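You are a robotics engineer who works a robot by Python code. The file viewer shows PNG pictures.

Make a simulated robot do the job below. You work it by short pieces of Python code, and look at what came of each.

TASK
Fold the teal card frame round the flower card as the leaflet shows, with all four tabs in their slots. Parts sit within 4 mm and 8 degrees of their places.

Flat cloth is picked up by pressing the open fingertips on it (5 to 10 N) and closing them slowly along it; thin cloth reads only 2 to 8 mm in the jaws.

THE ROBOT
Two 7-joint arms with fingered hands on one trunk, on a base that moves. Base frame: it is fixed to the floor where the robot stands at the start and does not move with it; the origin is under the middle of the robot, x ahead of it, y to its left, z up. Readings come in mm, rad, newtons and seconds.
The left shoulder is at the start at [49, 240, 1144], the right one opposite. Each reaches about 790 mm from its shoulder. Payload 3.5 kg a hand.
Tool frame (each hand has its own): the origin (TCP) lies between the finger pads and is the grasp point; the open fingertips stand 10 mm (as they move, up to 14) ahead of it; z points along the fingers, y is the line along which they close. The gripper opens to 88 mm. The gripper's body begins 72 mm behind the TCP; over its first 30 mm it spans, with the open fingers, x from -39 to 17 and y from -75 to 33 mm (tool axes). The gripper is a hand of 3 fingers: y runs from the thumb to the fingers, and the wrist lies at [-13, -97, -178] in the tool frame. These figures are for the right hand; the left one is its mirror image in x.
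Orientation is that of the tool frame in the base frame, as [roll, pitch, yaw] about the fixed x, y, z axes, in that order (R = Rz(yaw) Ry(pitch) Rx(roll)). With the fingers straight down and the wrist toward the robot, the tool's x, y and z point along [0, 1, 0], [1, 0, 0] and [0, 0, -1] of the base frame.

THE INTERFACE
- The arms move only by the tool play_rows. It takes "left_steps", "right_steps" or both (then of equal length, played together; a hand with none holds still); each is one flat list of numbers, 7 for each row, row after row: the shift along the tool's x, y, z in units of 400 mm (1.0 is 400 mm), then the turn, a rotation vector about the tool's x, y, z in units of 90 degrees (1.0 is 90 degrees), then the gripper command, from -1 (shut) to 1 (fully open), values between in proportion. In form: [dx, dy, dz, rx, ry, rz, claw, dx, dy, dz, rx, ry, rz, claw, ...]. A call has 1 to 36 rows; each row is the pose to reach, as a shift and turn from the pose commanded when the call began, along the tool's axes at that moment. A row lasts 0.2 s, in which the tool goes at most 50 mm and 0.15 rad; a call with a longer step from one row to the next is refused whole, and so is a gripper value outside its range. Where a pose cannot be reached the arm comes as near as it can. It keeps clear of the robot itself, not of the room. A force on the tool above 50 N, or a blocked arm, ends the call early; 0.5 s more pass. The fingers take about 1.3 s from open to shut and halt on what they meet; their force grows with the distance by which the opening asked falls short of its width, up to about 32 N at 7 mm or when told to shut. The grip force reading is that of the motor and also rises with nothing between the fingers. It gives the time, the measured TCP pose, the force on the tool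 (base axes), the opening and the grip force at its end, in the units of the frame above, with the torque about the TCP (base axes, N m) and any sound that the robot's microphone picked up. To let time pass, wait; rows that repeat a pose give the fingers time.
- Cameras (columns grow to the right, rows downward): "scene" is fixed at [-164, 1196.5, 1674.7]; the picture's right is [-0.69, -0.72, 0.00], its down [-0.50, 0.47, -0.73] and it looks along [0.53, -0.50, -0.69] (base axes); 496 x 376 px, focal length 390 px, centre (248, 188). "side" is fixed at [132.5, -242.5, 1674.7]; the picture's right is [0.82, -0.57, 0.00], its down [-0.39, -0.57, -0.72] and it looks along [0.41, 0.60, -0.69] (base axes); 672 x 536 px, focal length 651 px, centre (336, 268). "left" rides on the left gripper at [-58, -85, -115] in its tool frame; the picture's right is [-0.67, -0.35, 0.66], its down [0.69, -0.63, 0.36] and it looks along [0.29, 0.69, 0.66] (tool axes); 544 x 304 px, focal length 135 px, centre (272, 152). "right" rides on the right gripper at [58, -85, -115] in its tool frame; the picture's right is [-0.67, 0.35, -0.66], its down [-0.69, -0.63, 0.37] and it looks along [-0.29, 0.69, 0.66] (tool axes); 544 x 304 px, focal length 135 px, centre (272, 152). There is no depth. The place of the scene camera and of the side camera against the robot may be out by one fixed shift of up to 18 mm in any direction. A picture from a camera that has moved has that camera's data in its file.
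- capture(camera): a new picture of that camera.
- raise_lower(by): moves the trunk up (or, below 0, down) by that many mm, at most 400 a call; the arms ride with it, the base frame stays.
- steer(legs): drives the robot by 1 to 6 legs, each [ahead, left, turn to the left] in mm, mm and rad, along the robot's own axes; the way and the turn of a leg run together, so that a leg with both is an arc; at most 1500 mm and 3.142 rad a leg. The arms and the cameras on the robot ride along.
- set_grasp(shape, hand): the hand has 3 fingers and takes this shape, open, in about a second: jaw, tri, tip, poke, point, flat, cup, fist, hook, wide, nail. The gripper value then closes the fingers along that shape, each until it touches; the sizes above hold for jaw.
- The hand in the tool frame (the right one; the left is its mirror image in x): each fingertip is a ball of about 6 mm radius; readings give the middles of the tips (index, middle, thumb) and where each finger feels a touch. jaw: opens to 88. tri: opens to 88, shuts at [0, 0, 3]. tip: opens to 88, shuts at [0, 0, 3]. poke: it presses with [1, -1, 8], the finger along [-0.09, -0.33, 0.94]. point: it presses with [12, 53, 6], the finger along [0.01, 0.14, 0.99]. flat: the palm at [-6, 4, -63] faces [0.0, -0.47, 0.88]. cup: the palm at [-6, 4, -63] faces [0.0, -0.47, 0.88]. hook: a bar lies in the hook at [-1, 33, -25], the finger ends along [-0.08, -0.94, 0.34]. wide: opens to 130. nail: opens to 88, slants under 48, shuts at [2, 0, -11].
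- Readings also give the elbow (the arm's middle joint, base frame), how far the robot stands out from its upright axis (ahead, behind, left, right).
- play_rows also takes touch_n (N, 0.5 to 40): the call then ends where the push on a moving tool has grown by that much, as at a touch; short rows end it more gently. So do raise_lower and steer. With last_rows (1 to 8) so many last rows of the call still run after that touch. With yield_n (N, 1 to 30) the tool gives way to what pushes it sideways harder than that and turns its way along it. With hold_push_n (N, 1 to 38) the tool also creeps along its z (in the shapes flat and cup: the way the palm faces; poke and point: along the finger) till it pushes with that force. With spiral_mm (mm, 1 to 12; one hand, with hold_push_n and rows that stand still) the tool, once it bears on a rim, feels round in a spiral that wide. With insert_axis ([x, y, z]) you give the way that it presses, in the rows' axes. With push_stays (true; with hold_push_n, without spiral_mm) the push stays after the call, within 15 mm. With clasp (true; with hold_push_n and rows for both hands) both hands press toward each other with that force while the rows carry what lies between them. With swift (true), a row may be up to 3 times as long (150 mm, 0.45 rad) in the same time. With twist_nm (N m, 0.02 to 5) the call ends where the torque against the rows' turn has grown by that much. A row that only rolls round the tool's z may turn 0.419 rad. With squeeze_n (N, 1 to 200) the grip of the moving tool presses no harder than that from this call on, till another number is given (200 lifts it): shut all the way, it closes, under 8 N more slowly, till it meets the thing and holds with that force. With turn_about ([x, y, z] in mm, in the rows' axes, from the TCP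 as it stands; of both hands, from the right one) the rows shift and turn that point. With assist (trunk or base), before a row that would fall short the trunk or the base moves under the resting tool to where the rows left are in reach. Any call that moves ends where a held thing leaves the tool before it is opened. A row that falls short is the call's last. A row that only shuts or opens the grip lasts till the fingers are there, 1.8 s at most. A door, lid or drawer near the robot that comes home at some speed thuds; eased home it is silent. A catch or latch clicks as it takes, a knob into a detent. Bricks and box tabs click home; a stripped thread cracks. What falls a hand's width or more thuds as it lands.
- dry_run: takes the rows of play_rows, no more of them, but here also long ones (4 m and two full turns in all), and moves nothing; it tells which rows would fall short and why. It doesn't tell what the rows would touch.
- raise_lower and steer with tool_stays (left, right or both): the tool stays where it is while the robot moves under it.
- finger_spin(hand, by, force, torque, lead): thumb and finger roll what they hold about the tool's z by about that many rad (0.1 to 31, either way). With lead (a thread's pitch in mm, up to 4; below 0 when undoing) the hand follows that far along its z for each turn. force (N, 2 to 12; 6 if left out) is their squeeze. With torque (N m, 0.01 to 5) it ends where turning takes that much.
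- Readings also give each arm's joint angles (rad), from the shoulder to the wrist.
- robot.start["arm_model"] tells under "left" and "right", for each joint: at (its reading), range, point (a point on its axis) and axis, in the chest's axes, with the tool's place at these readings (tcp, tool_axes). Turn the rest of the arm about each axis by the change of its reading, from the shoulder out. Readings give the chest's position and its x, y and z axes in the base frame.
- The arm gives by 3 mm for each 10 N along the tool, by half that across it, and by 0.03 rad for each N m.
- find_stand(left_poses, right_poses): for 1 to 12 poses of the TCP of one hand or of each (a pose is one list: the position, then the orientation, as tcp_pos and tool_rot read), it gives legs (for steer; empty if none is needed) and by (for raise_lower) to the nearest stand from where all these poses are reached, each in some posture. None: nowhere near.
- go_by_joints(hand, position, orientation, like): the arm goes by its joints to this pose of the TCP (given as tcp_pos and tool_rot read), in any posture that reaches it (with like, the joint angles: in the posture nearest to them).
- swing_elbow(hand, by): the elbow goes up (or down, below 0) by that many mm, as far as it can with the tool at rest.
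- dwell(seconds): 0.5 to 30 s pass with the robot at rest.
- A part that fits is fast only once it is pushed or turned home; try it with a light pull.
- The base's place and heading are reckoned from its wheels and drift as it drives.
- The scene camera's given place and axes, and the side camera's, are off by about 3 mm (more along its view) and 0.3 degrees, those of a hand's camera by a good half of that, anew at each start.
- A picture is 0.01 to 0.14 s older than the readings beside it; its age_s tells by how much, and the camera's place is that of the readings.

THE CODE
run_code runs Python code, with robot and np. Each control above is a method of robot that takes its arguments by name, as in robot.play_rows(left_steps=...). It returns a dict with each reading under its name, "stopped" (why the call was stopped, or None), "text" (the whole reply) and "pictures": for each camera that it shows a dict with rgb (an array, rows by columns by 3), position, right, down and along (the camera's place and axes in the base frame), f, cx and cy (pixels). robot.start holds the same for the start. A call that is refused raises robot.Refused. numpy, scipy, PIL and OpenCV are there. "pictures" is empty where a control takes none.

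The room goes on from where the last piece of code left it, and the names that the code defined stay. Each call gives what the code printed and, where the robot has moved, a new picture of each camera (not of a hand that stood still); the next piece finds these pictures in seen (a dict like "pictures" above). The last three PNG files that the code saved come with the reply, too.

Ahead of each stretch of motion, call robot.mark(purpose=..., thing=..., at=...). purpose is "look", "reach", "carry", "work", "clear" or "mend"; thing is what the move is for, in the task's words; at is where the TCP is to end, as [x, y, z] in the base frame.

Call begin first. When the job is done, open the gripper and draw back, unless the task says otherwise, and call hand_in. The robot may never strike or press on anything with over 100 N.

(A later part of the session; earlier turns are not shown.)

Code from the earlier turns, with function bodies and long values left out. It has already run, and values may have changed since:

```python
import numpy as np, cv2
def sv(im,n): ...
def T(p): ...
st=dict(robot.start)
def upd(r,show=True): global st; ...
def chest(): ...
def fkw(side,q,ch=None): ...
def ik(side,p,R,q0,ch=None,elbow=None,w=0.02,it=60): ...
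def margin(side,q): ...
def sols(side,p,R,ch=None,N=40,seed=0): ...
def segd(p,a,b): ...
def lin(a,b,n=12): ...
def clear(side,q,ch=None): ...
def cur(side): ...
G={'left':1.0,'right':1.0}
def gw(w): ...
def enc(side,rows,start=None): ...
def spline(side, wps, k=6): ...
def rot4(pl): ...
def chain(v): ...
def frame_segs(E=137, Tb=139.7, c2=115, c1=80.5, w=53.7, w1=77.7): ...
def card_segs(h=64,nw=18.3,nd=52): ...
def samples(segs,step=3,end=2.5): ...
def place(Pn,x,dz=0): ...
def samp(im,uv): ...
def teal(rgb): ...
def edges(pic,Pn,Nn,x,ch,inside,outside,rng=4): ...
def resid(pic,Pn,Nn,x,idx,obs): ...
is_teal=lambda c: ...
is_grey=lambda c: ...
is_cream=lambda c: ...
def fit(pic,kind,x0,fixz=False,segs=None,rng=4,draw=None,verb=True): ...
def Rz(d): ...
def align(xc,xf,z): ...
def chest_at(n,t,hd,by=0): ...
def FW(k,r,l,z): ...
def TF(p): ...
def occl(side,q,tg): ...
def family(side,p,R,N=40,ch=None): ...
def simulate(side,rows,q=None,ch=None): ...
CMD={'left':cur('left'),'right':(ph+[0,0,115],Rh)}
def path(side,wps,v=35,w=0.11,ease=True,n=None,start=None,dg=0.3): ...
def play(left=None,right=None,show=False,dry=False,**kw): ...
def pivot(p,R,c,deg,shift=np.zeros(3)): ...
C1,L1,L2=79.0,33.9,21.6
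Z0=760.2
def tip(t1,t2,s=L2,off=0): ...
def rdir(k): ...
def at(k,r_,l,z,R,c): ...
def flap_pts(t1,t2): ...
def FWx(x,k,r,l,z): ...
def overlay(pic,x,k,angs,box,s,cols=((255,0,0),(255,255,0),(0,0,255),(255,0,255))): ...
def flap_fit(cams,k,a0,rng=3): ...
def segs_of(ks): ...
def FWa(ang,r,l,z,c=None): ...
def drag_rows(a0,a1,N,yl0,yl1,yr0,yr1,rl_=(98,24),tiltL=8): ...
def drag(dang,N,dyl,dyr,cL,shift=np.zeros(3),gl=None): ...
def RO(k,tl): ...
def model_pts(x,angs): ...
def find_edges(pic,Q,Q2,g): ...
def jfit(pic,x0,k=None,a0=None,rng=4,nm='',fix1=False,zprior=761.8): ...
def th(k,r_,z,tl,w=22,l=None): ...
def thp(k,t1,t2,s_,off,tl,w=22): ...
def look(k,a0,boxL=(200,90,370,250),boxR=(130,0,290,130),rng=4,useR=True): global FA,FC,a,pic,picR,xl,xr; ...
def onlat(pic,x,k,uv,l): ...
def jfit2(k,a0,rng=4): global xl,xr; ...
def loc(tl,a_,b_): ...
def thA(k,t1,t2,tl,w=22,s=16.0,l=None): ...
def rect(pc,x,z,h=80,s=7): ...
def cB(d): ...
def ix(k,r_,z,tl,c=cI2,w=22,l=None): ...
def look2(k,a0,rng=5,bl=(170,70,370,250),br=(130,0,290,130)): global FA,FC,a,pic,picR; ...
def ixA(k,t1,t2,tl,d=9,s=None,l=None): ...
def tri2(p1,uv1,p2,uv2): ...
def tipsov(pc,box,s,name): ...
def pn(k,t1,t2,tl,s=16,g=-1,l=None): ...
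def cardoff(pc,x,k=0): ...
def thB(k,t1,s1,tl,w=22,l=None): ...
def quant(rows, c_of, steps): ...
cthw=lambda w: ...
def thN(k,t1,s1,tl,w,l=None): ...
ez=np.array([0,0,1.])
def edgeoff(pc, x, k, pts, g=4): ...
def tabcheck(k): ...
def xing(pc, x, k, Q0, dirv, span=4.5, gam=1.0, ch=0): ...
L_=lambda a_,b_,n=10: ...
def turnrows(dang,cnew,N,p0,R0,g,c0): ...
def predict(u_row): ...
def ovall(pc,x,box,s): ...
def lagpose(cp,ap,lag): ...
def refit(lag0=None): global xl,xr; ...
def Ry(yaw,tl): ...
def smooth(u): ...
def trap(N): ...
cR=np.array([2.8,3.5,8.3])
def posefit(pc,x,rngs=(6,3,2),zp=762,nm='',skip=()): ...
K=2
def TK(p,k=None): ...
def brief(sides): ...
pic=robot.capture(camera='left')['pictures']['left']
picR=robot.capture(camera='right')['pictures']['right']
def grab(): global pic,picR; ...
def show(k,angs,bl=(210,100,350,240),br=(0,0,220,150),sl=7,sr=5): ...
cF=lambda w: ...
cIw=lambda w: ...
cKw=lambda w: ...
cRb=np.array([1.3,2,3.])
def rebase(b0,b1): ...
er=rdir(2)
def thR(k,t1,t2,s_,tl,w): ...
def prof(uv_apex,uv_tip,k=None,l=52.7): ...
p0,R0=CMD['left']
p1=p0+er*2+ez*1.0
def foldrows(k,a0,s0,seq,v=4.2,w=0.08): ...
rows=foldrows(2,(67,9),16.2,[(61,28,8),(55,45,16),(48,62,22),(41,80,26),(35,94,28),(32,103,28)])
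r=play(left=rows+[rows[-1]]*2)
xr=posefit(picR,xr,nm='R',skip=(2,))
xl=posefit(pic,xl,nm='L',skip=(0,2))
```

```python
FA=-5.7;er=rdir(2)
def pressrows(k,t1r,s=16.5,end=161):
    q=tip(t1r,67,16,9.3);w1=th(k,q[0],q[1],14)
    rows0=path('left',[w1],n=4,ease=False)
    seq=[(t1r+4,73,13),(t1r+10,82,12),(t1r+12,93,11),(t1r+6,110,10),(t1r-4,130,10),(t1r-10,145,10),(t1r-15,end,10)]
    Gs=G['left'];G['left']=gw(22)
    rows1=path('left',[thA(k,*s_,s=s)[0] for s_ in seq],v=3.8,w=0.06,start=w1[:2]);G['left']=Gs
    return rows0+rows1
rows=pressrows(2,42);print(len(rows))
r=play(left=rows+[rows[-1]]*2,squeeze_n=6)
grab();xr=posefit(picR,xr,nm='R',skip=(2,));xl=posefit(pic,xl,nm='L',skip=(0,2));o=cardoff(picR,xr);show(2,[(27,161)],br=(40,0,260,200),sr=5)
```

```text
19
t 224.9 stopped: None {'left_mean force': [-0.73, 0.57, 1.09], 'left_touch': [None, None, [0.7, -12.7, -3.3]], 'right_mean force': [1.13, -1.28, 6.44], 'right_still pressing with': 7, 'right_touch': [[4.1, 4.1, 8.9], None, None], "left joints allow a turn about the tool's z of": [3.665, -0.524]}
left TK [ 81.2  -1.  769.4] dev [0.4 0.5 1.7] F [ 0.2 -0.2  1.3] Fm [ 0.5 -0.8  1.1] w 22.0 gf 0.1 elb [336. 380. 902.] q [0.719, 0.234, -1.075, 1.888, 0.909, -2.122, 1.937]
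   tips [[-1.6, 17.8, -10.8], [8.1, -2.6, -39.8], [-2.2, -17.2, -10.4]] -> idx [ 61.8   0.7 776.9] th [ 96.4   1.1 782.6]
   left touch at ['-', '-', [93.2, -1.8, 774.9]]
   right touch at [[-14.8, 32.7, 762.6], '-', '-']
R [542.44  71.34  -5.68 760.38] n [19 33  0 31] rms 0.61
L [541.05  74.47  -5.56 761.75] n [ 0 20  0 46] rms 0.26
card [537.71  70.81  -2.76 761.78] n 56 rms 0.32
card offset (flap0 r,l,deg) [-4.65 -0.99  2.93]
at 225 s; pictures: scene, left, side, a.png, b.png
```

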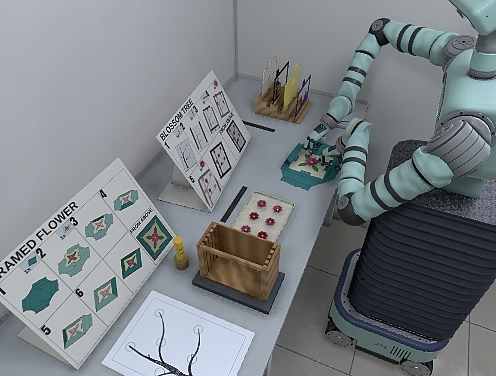

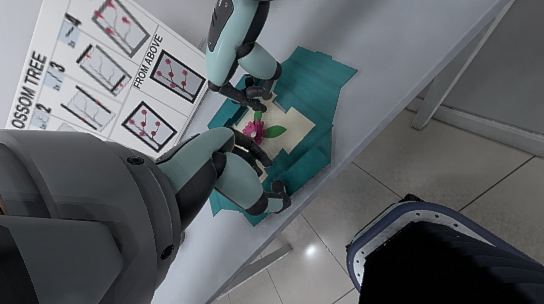

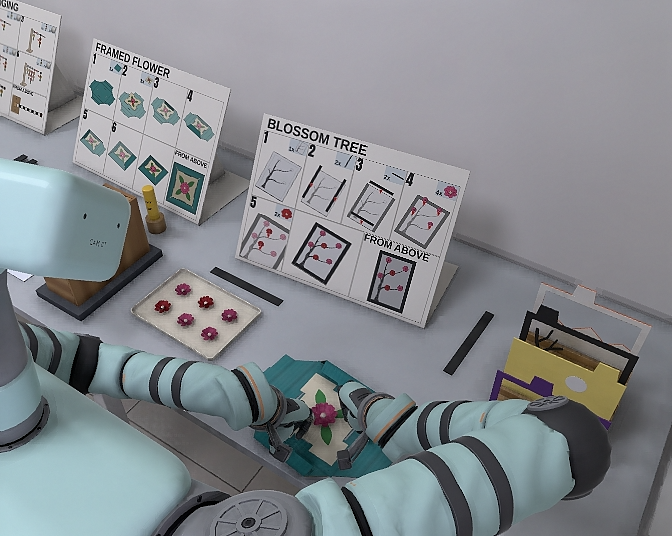

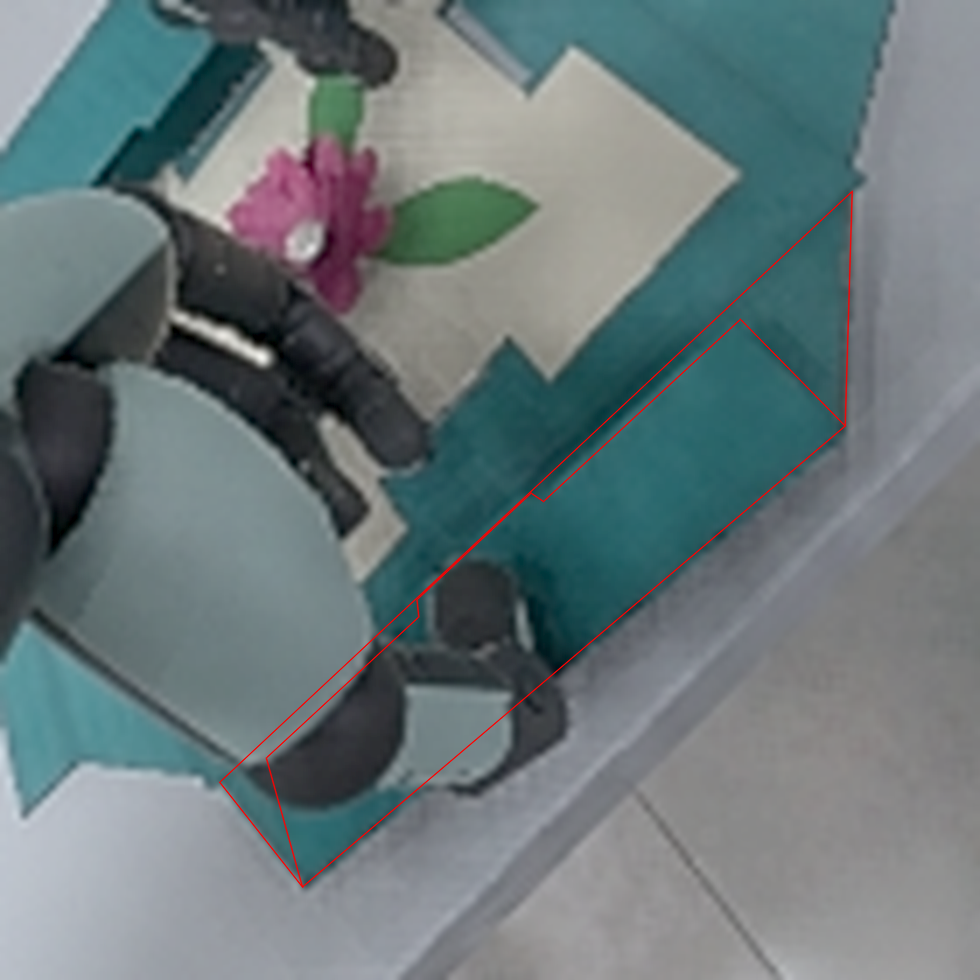

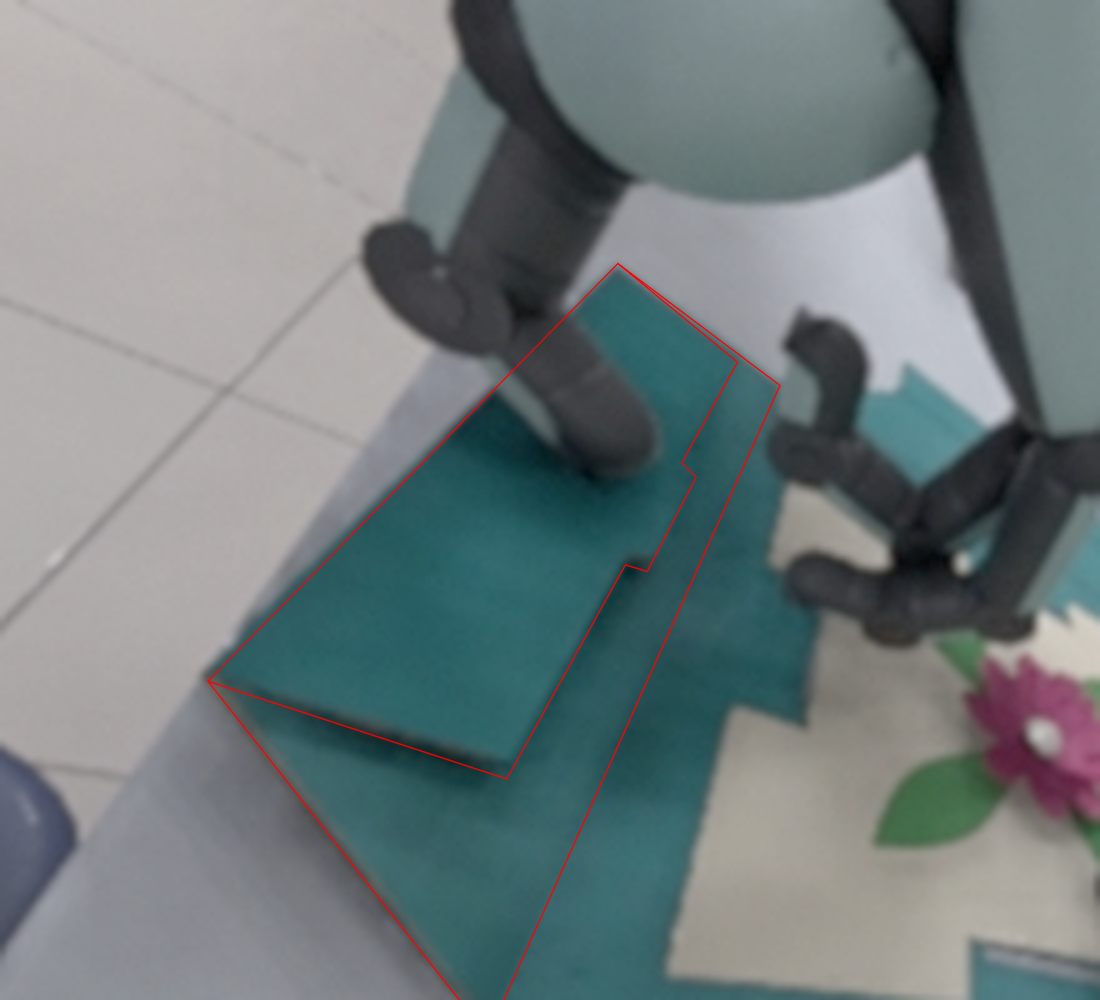

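```python
grab()
sv(pic['rgb'],'a.png') if False else None
from PIL import Image
Image.fromarray(picR['rgb']).resize((1632,912),Image.LANCZOS).save('r.png')
Image.fromarray(pic['rgb']).resize((1632,912),Image.LANCZOS).save('l.png')
o=cardoff(picR,xr)
brief(['left','right'])
print(T(cur('right')[0]),cR,cRb)
print(st['text'][:1500])
```

```text
card [537.71  70.83  -2.75 761.78] n 56 rms 0.32
card offset (flap0 r,l,deg) [-4.66 -0.98  2.93]
left TK [ 81.2  -1.  769.4] dev [0.4 0.5 1.7] F [ 0.2 -0.2  1.3] Fm [ 0.5 -0.8  1.1] w 22.0 gf 0.1 elb [336. 380. 902.] q [0.719, 0.234, -1.075, 1.888, 0.909, -2.122, 1.937]
   tips [[-1.6, 17.8, -10.8], [8.1, -2.6, -39.8], [-2.2, -17.2, -10.4]] -> idx [ 61.8   0.7 776.9] th [ 96.4   1.1 782.6]
right TK [-15.7  39.8 770.5] dev [2.1 0.6 2.3] F [-0.8  1.5  6.2] Fm [-0.7  1.6  6.4] w 0.0 gf 0.0 elb [ 431. -275. 1132.] q [1.471, 0.922, -2.018, 1.873, -0.286, -0.363, 1.983]
   tips [[2.3, -0.1, 3.5], [-8.4, -2.4, -39.4], [5.7, -3.1, -33.9]] -> idx [-14.   38.2 767. ] th [ -5.9  46.2 803. ]
[551.12  34.16 770.5 ] [2.8 3.5 8.3] [1.3 2.  3. ]
clock: 224.9
left_tcp_pos: [389.3, 256.8, 769.4]
left_tool_rot: [-2.967, 0.003, 1.867]
left_contact_force: [-0.2, 0.1, 1.3]
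left_mean force: [-0.73, 0.57, 1.09]
left_ft_torque: [0.0, 0.01, -0.01]
left_gripper_width: 22.0
left_grasp_force: 0.1
left_shape: nail
left_fingertips: [[-1.6, 17.8, -10.8], [8.1, -2.6, -39.8], [-2.2, -17.2, -10.4]]
left_touch: [-, -, [0.7, -12.7, -3.3]]
left_joint angles: [0.719, 0.234, -1.075, 1.888, 0.909, -2.122, 1.937]
left_elbow: [161.0, 480.9, 902.3]
right_tcp_pos: [494.0, 246.7, 770.5]
right_tool_rot: [2.929, 0.004, 2.967]
right_contact_force: [1.2, -1.2, 6.2]
right_mean force: [1.13, -1.28, 6.44]
right_still pressing with: 7
right_ft_torque: [0.04, 0.02, 0.0]
right_gripper_width: 0.0
right_grasp_force: 0.0
right_shape: poke
right_fingertips: [[2.3, -0.1, 3.5], [-8.4, -2.4, -39.4], [5.7, -3.1, -33.9]]
right_touch: [[4.1, 4.1, 8.9], -, -]
right_joint angles: [1.471, 0.922, -2.018, 1.873, -0.286, -0.363, 1.983]
right_elbow: [504.3, -84.4, 1131.6]
left joints allow a turn about the tool's z of: [3.665, -0.524]
trunk travel left (down, up): [-226.0, 229.0]
robot x, y, heading: [43.1, 144.9, 0.41]
stands out: [487.0, 245.0, 322.0, 471.0]
chest position: [56.4, 149.1, 1149.6]
chest axes: [[0.9072, 0.3966, -0.1406], [-0.4005, 0.9163, 0.0008], [0.1291, 0.0556, 0.9901]]
at 225 s; pictures: r.png, l.png
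```

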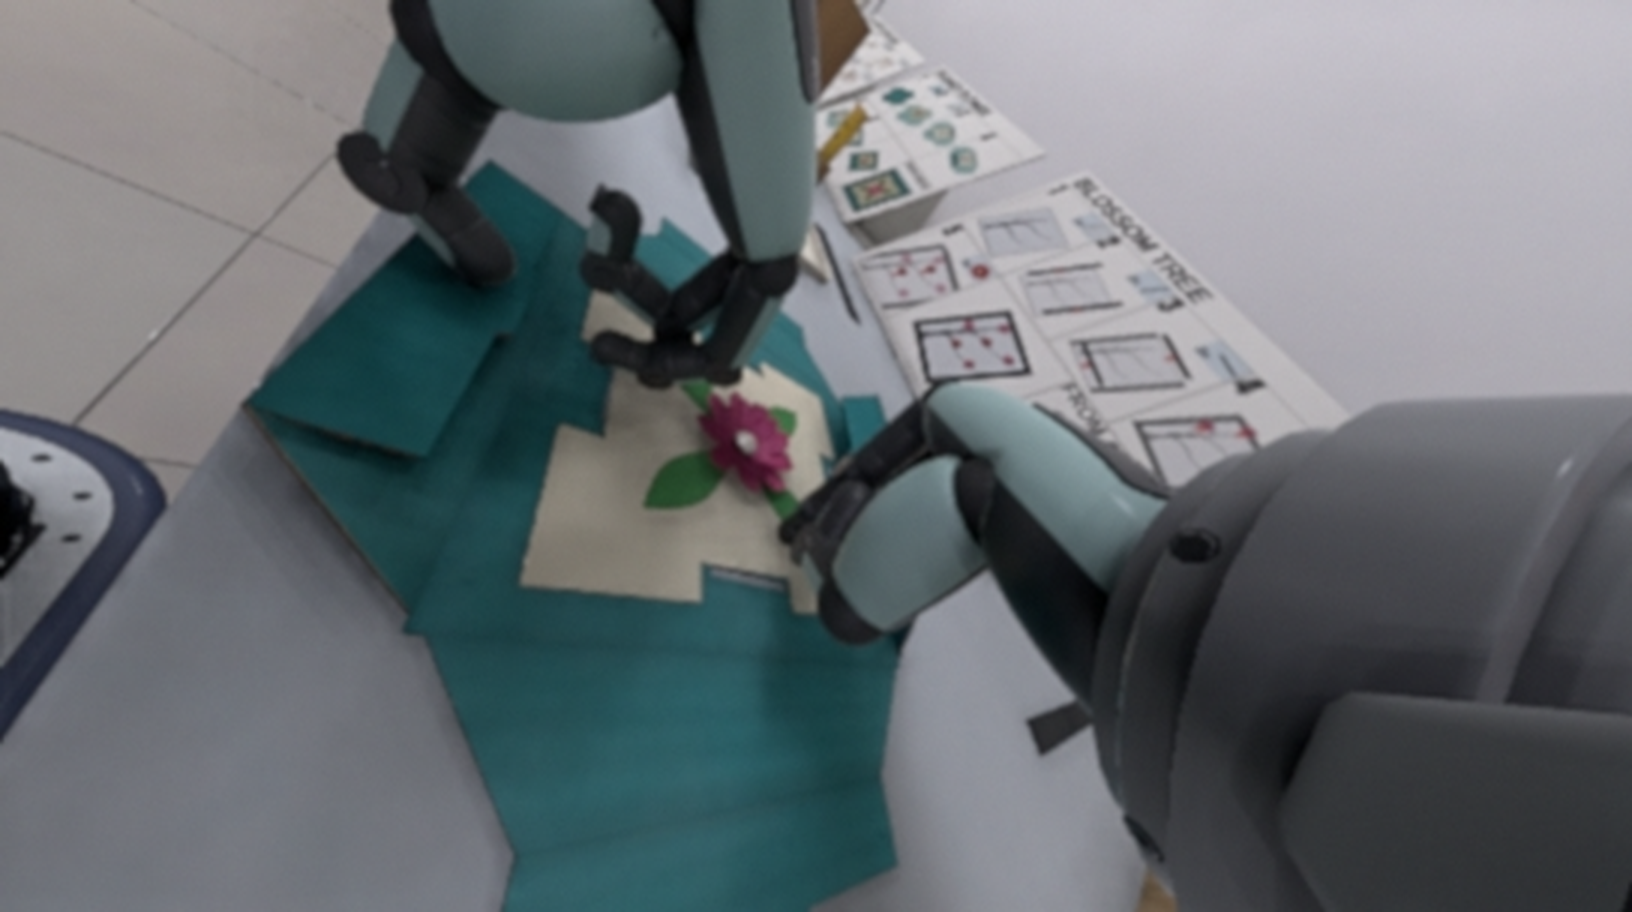

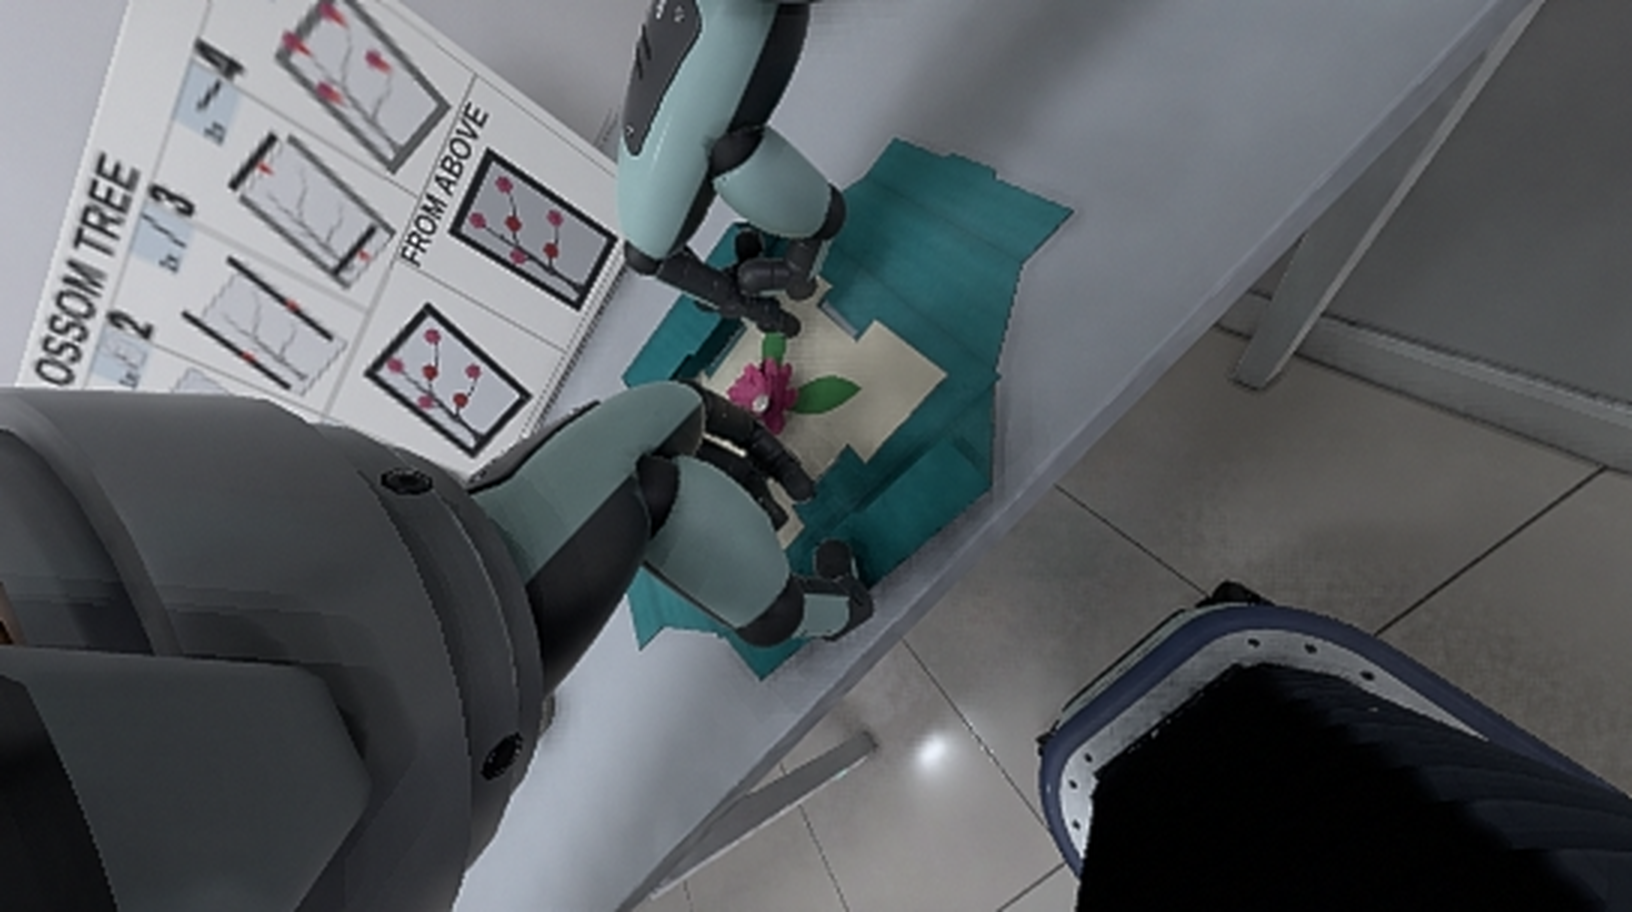

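```python
FC=np.array([541.3,74.5]);FA=-5.6
p,R=cur('right');CMD['right']=(p.copy(),CMD['right'][1]);R0=CMD['right'][1]
d=rdir(0)*5.6+rdir(1)*1.0
pc=p+R0@np.array([4.1,4.1,8.9])
robot.mark(purpose='mend',thing='flower card',at=(p+d).round(1).tolist())
rows=[]
for u in (.2,.5,.8,1,1):
    Rr=Rz(-2.0*u)
    rows.append((pc+d*u+Rr@(p-pc),Rr@R0,G['right']))
print(Rz(90).round(2))
play(right=rows,hold_push_n=7,push_stays=True)
brief(['left','right'])
grab();xl=posefit(pic,xl,nm='L',skip=(2,));xr=posefit(picR,xr,nm='R',skip=(2,));o=cardoff(picR,xr)
Image.fromarray(picR['rgb']).crop((60,40,340,260)).resize((1400,1100),Image.LANCZOS).save('r.png')
```

```text
[[ 0. -1.  0.]
 [ 1.  0.  0.]
 [ 0.  0.  1.]]
t 226.1 stopped: None {'left_touch': [None, None, [1.6, -13.2, -4.9]], 'right_still pressing with': 7, 'right_touch': [[4.4, 3.3, 8.7], None, None], "right joints allow a turn about the tool's z of": [1.222, -4.014]}
right TK [-18.9  38.6 770.3] dev [0.4 0.8 2. ] F [ 2.1 -0.3 10.1] Fm  w 0.0 gf 0.1 elb [ 432. -269. 1130.] q [1.47, 0.915, -2.012, 1.866, -0.257, -0.391, 1.991]
   tips [[2.3, -0.1, 3.5], [-8.4, -2.4, -39.4], [5.7, -3.1, -33.9]] -> idx [-17.2  36.9 766.8] th [ -8.8  44.6 802.7]
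   left touch at ['-', '-', [95.4, -3.4, 776.7]]
   right touch at [[-17.6, 32.1, 762.5], '-', '-']
left TK [ 83.2  -1.6 769.6] dev [0.4 0.6 1.9] F [-0.1  0.7  0.8] Fm  w 22.2 gf 0.0 elb [336. 380. 902.] q [0.719, 0.234, -1.075, 1.888, 0.909, -2.122, 1.937]
   tips [[-1.6, 17.8, -10.8], [8.1, -2.6, -39.8], [-0.3, -18.1, -11.0]] -> idx [ 63.8   0.1 777.1] th [ 99.1  -1.5 783.6]
right TK [-18.9  38.6 770.3] dev [0.4 0.8 2. ] F [ 2.1 -0.3 10.1] Fm  w 0.0 gf 0.1 elb [ 432. -269. 1130.] q [1.47, 0.915, -2.012, 1.866, -0.257, -0.391, 1.991]
   tips [[2.3, -0.1, 3.5], [-8.4, -2.4, -39.4], [5.7, -3.1, -33.9]] -> idx [-17.2  36.9 766.8] th [ -8.8  44.6 802.7]
L [541.11  74.47  -5.61 761.74] n [ 2 18  0 47] rms 0.3
R [542.06  72.47  -5.73 761.55] n [19 33  0 28] rms 0.65
card [539.29  72.39  -3.34 762.95] n 53 rms 0.55
card offset (flap0 r,l,deg) [-2.74 -0.36  2.39]
at 226 s; pictures: scene, right, side, r.png
```

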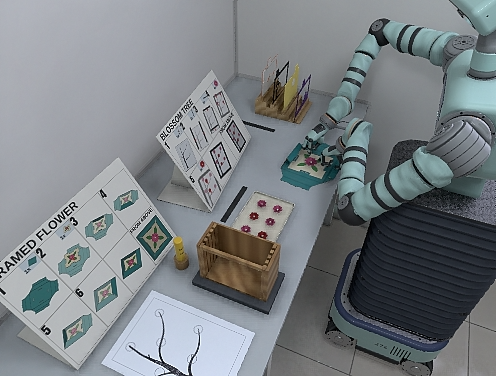

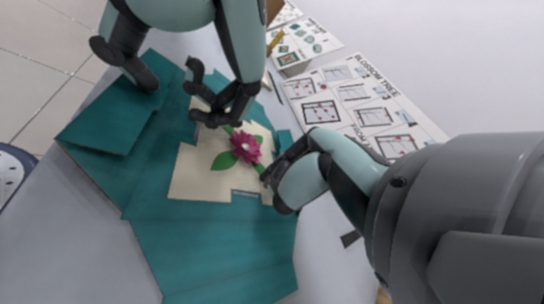

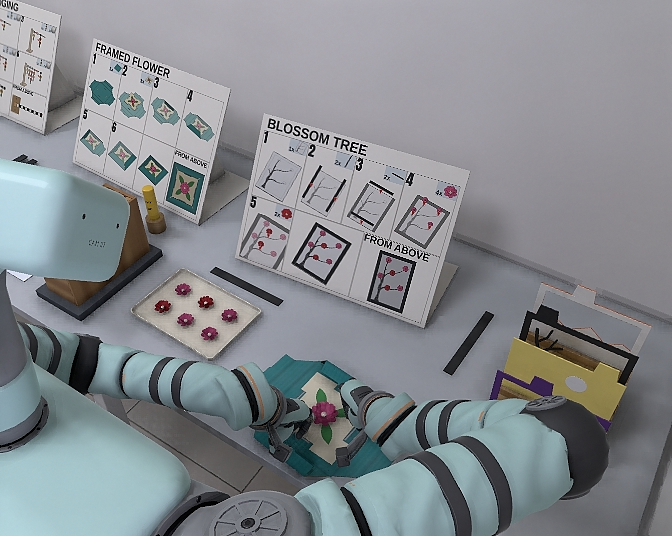

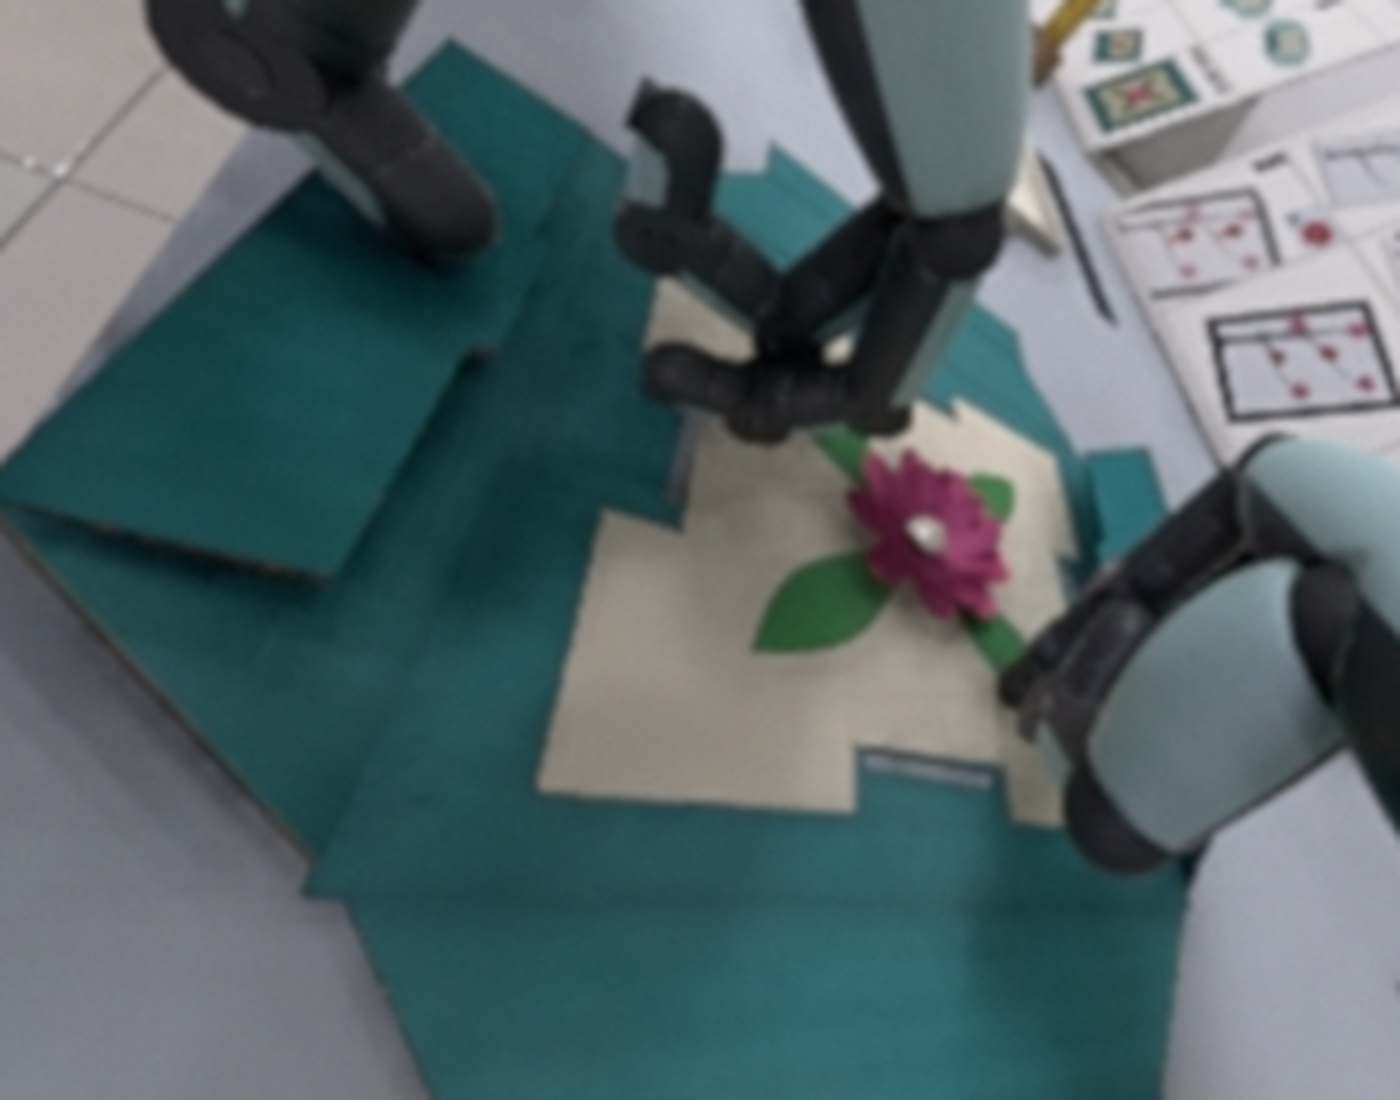

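```python
p,R=cur('right');CMD['right']=(p.copy(),CMD['right'][1]);R0=CMD['right'][1]
d=rdir(0)*3.0+rdir(1)*0.3
pc=p+R0@np.array([4.4,3.3,8.7])
robot.mark(purpose='mend',thing='flower card',at=(p+d).round(1).tolist())
rows=[]
for u in (.3,.7,1,1):
    Rr=Rz(-2.0*u)
    rows.append((pc+d*u+Rr@(p-pc),Rr@R0,G['right']))
play(right=rows,hold_push_n=7,push_stays=True)
brief(['left','right'])
grab();xl=posefit(pic,xl,nm='L',skip=(2,));xr=posefit(picR,xr,nm='R',skip=(2,));o=cardoff(picR,xr)
Image.fromarray(picR['rgb']).crop((60,40,340,260)).resize((1400,1100),Image.LANCZOS).save('r.png')
```

```text
t 227.3 stopped: None {'left_touch': [None, None, [1.6, -12.8, -4.8]], 'right_still pressing with': 7, 'right_touch': [[3.4, 3.9, 8.9], None, None], "right joints allow a turn about the tool's z of": [1.222, -4.014]}
right TK [-22.6  38.7 769.8] dev [-0.7  0.9  2.1] F [1.4 0.9 6.2] Fm  w 0.0 gf 0.0 elb [ 432. -267. 1131.] q [1.473, 0.908, -2.016, 1.871, -0.215, -0.429, 2.002]
   tips [[2.3, -0.1, 3.5], [-8.4, -2.4, -39.4], [5.2, -2.4, -35.8]] -> idx [-21.   37.  766.4] th [-13.   44.5 804.3]
   left touch at ['-', '-', [94.8, -3.6, 776.4]]
   right touch at [[-22.7, 32.1, 761.9], '-', '-']
left TK [ 83.   -1.9 769.5] dev [0.2 0.4 1.8] F [-0.1  0.3  1.6] Fm  w 22.3 gf 0.0 elb [336. 380. 902.] q [0.719, 0.236, -1.075, 1.888, 0.909, -2.122, 1.936]
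   tips [[-1.6, 17.8, -10.8], [8.1, -2.6, -39.8], [-2.9, -18.4, -12.4]] -> idx [ 63.6  -0.2 777. ] th [ 99.    0.8 784.9]
right TK [-22.6  38.7 769.8] dev [-0.7  0.9  2.1] F [1.4 0.9 6.2] Fm  w 0.0 gf 0.0 elb [ 432. -267. 1131.] q [1.473, 0.908, -2.016, 1.871, -0.215, -0.429, 2.002]
   tips [[2.3, -0.1, 3.5], [-8.4, -2.4, -39.4], [5.2, -2.4, -35.8]] -> idx [-21.   37.  766.4] th [-13.   44.5 804.3]
L [542.88  74.3   -5.57 761.63] n [ 4 18  0 48] rms 0.41
R [543.76  72.08  -5.76 761.04] n [18 33  0 30] rms 0.49
card [541.22  71.62  -3.32 762.44] n 53 rms 0.39
card offset (flap0 r,l,deg) [-2.48 -0.71  2.44]
at 227 s; pictures: scene, side, r.png
```

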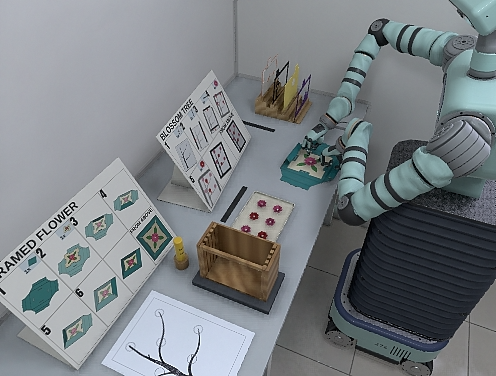

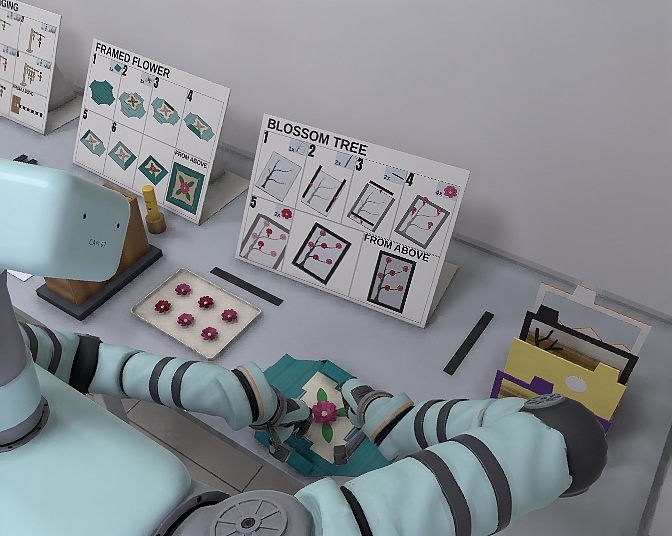

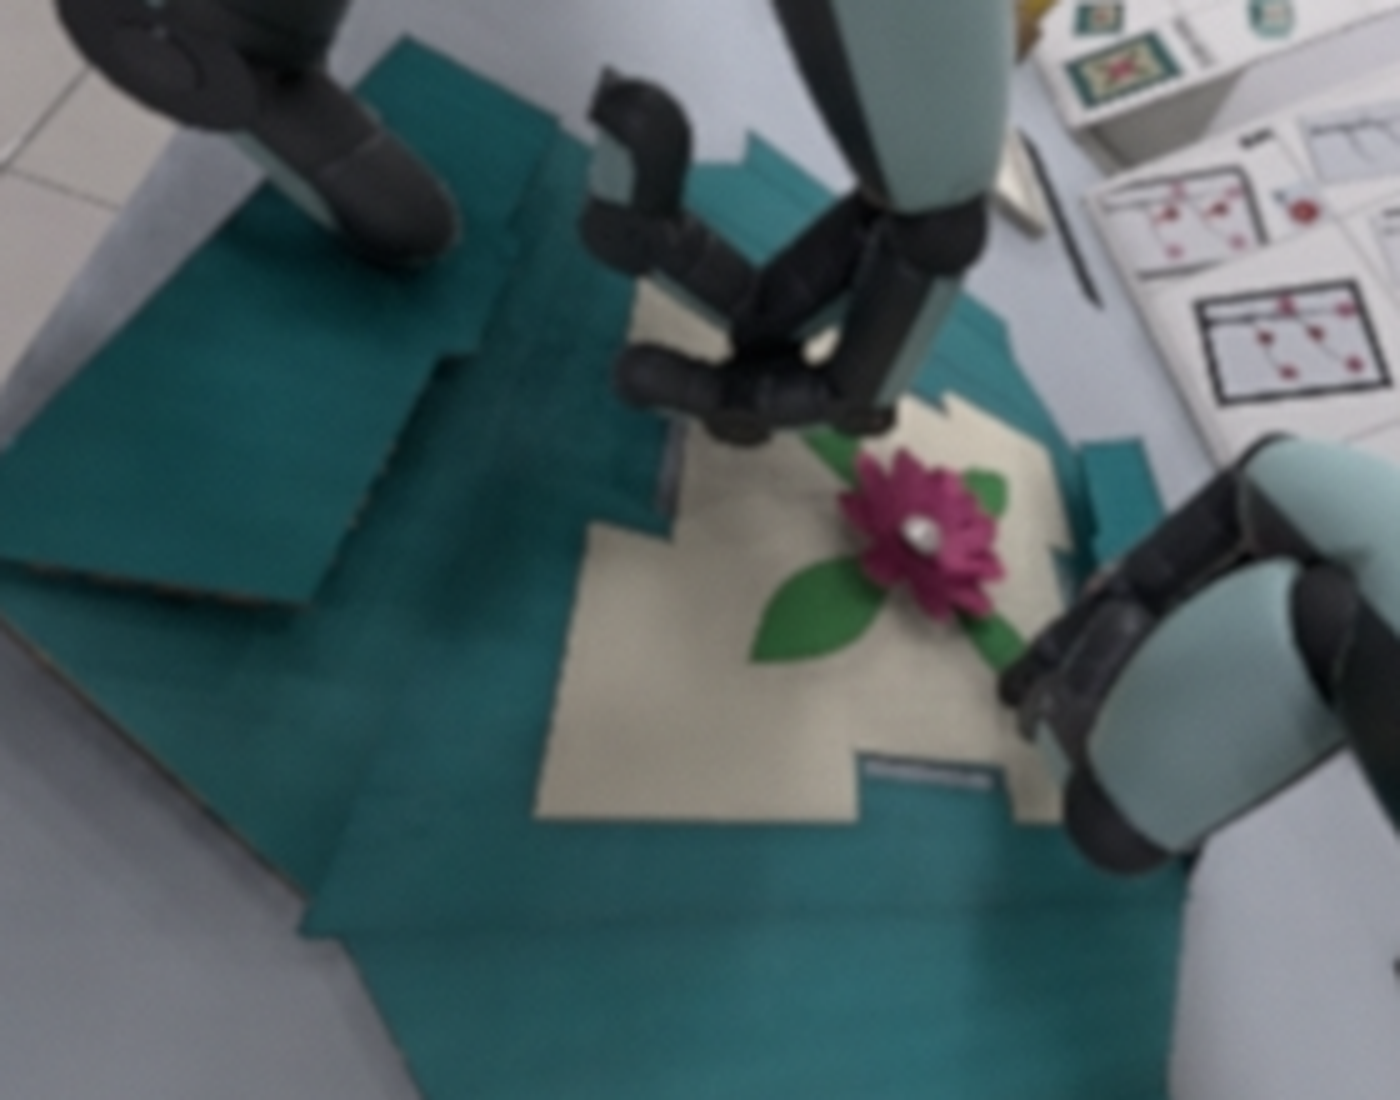

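```python
FC=np.array([543.1,74.3])
p,R=cur('right');CMD['right']=(p.copy(),CMD['right'][1]);R0=CMD['right'][1]
d=rdir(0)*3.6+rdir(1)*0.5
robot.mark(purpose='mend',thing='flower card',at=(p+d).round(1).tolist())
rows=[(p+d*u,R0,G['right']) for u in (0,0,.2,.5,.8,1,1)]
play(right=rows,hold_push_n=3,push_stays=True)
brief(['left','right'])
grab();xl=posefit(pic,xl,nm='L',skip=(2,));xr=posefit(picR,xr,nm='R',skip=(2,));o=cardoff(picR,xr)
Image.fromarray(picR['rgb']).crop((60,40,340,260)).resize((1400,1100),Image.LANCZOS).save('r.png')
```

```text
t 229.4 stopped: None {'left_touch': [None, None, [2.2, -12.3, -4.6]], 'right_still pressing with': 3, 'right_touch': [[4.1, 3.4, 8.9], None, None], "right joints allow a turn about the tool's z of": [1.222, -4.189]}
right TK [-25.8  36.4 769.8] dev [-1.2 -1.6  1.3] F [-1.   0.   4.8] Fm  w 0.0 gf 0.1 elb [ 432. -271. 1135.] q [1.477, 0.902, -2.014, 1.855, -0.213, -0.417, 1.998]
   tips [[2.3, -0.1, 3.5], [-8.4, -2.4, -39.4], [5.4, -2.8, -34.7]] -> idx [-24.1  34.6 766.3] th [-15.8  42.1 803.1]
   left touch at ['-', '-', [95.8, -4.2, 776.0]]
   right touch at [[-25.0, 29.8, 761.8], '-', '-']
left TK [ 84.5  -1.9 769.3] dev [-0.1  0.3  1.6] F [0.3 0.4 0.9] Fm  w 22.1 gf 0.0 elb [336. 380. 902.] q [0.719, 0.234, -1.075, 1.89, 0.909, -2.124, 1.937]
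   tips [[-1.6, 17.8, -10.8], [8.1, -2.6, -39.8], [-2.9, -18.4, -12.4]] -> idx [ 65.1  -0.2 776.8] th [100.5   0.8 784.7]
right TK [-25.8  36.4 769.8] dev [-1.2 -1.6  1.3] F [-1.   0.   4.8] Fm  w 0.0 gf 0.1 elb [ 432. -271. 1135.] q [1.477, 0.902, -2.014, 1.855, -0.213, -0.417, 1.998]
   tips [[2.3, -0.1, 3.5], [-8.4, -2.4, -39.4], [5.4, -2.8, -34.7]] -> idx [-24.1  34.6 766.3] th [-15.8  42.1 803.1]
L [543.    74.29  -5.67 761.78] n [ 0 18  0 48] rms 0.25
R [543.33  71.6   -5.69 761.94] n [19 35  0 26] rms 0.67
card [543.3   72.33  -3.71 763.34] n 49 rms 0.33
card offset (flap0 r,l,deg) [-0.11  0.72  1.97]
at 229 s; pictures: scene, right, side, r.png
```

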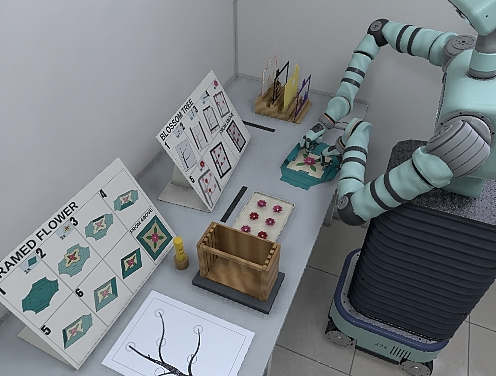

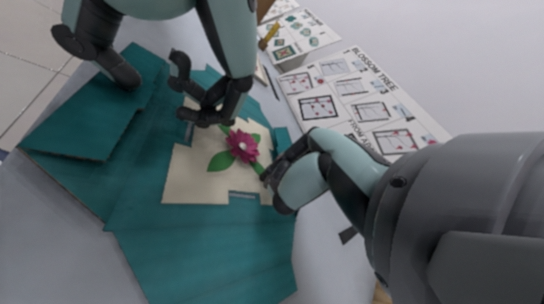

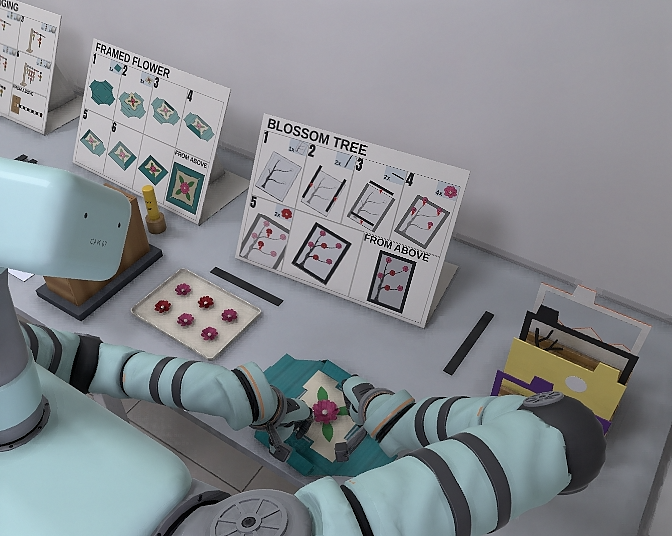

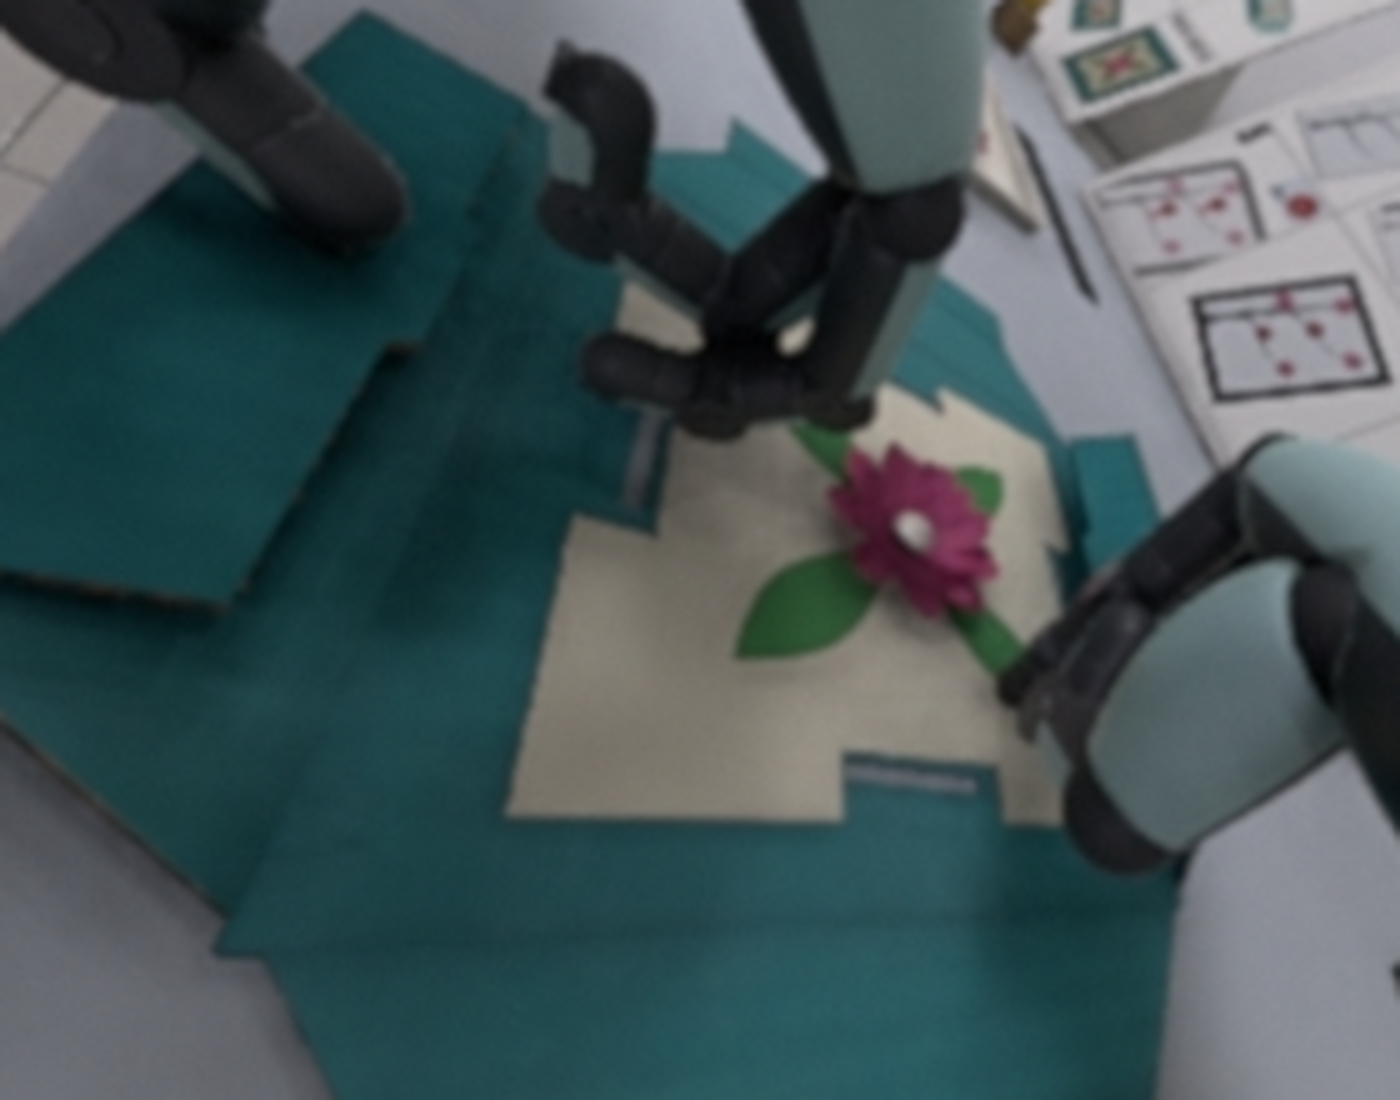

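```python
FC=np.array([543.1,74.0]);FA=-5.65
p,R=cur('right');CMD['right']=(p.copy(),CMD['right'][1])
robot.mark(purpose='work',thing='flower card',at=p.round(1).tolist())
play(right=[(p,CMD['right'][1],G['right'])]*2,hold_push_n=9,push_stays=True)
LAT=-26
wps=[th(2,100,795,10,22,l=-1),th(2,101,803,9,22,l=-7),th(2,114,799,6,30,l=-19),th(2,119,783,2,30,l=-26)]
rows=path('left',spline('left',wps),v=8,w=0.06)
rows=quant(rows,cthw,[22,30])
print(len(rows));sim=simulate('left',rows);print([np.round(e,2) for q,e in sim][-1],sim[-1][0].round(2),clear('left',sim[-1][0]))
robot.mark(purpose='reach',thing='flap of the frame',at=rows[-1][0].round(1).tolist())
play(left=rows)
brief(['left','right'])
grab();xl=posefit(pic,xl,nm='L',skip=(2,));xr=posefit(picR,xr,nm='R',skip=(2,));o=cardoff(picR,xr)
show(2,(42,120),bl=(200,90,360,240),br=(0,20,230,190),sl=6,sr=5)
```

```text
t 230.3 stopped: None {'left_mean force': [0.13, 0.12, 1.15], 'left_touch': [None, None, [1.9, -12.8, -4.6]], 'right_mean force': [0.76, -0.38, 7.94], 'right_still pressing with': 9, 'right_touch': [[4.4, 3.5, 9.4], None, None], "right joints allow a turn about the tool's z of": [1.222, -4.189]}
right TK [-25.4  36.2 770.2] dev [0.6 0.5 2.6] F [-1.1 -1.1  8.4] Fm [-0.6  0.6  7.9] w 0.0 gf 0.0 elb [ 431. -270. 1130.] q [1.471, 0.904, -2.009, 1.854, -0.216, -0.417, 1.997]
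   tips [[1.9, 1.6, 1.5], [-8.4, -2.4, -39.4], [4.9, -1.8, -35.6]] -> idx [-24.8  33.6 769.1] th [-16.2  41.6 804.6]
   left touch at ['-', '-', [96.8, -4.2, 776.0]]
   right touch at [[-24.5, 29.3, 761.8], '-', '-']
9
0.0 [ 0.67  0.35 -1.16  2.04  0.73 -2.08  1.98] [448, 377, 319, 358]
t 232.6 stopped: None {'right_still pressing with': 9, 'right_touch': [[3.8, 3.1, 8.8], None, None], "left joints allow a turn about the tool's z of": [5.585, -0.698]}
left TK [ 98.8 -28.5 771.3] dev [ 0.5 -1.   0.7] F [-0.1 -0.5  0.2] Fm  w 29.5 gf 0.1 elb [321. 414. 900.] q [0.668, 0.346, -1.159, 2.046, 0.738, -2.089, 1.981]
   tips [[-1.1, 20.8, -9.5], [8.1, -2.4, -39.3], [-0.6, -22.3, -11.1]] -> idx [ 77.6 -27.3 780.1] th [120.7 -28.1 783.2]
   right touch at [[-25.1, 29.8, 762.4], '-', '-']
left TK [ 98.8 -28.5 771.3] dev [ 0.5 -1.   0.7] F [-0.1 -0.5  0.2] Fm  w 29.5 gf 0.1 elb [321. 414. 900.] q [0.668, 0.346, -1.159, 2.046, 0.738, -2.089, 1.981]
   tips [[-1.1, 20.8, -9.5], [8.1, -2.4, -39.3], [-0.6, -22.3, -11.1]] -> idx [ 77.6 -27.3 780.1] th [120.7 -28.1 783.2]
right TK [-25.8  36.  770.3] dev [0.2 0.3 2.7] F [-0.2 -1.8  9.1] Fm  w 0.0 gf 0.1 elb [ 431. -270. 1130.] q [1.473, 0.906, -2.009, 1.854, -0.218, -0.414, 1.997]
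   tips [[2.3, 1.5, 3.5], [-8.4, -2.4, -39.4], [4.9, -1.8, -35.6]] -> idx [-25.   32.9 767.2] th [-16.6  41.4 804.7]
L [539.07  76.36  -5.86 765.15] n [15  0  0 46] rms 0.55
R [544.57  71.64  -5.78 761.96] n [18 28  0 26] rms 0.74
card [544.67  72.14  -3.94 763.36] n 70 rms 0.33
card offset (flap0 r,l,deg) [0.05 0.51 1.85]
Traceback (most recent call last):
  File "code135", line 14, in <module>
    show(2,(42,120),bl=(200,90,360,240),br=(0,20,230,190),sl=6,sr=5)
    ~~~~^^^^^^^^^^^^^^^^^^^^^^^^^^^^^^^^^^^^^^^^^^^^^^^^^^^^^^^^^^^^
  File "code117", line 10, in show
    sv(overlay(pic,xl,k,angs,bl,sl),'a.png');sv(overlay(picR,xr,k,angs,br,sr),'b.png')
       ~~~~~~~^^^^^^^^^^^^^^^^^^^^^
  File "code54", line 10, in overlay
    for (t1,t2),col in zip(angs,cols):
        ^^^^^^^
TypeError: cannot unpack non-iterable int object
at 233 s; pictures: scene, left, side
```

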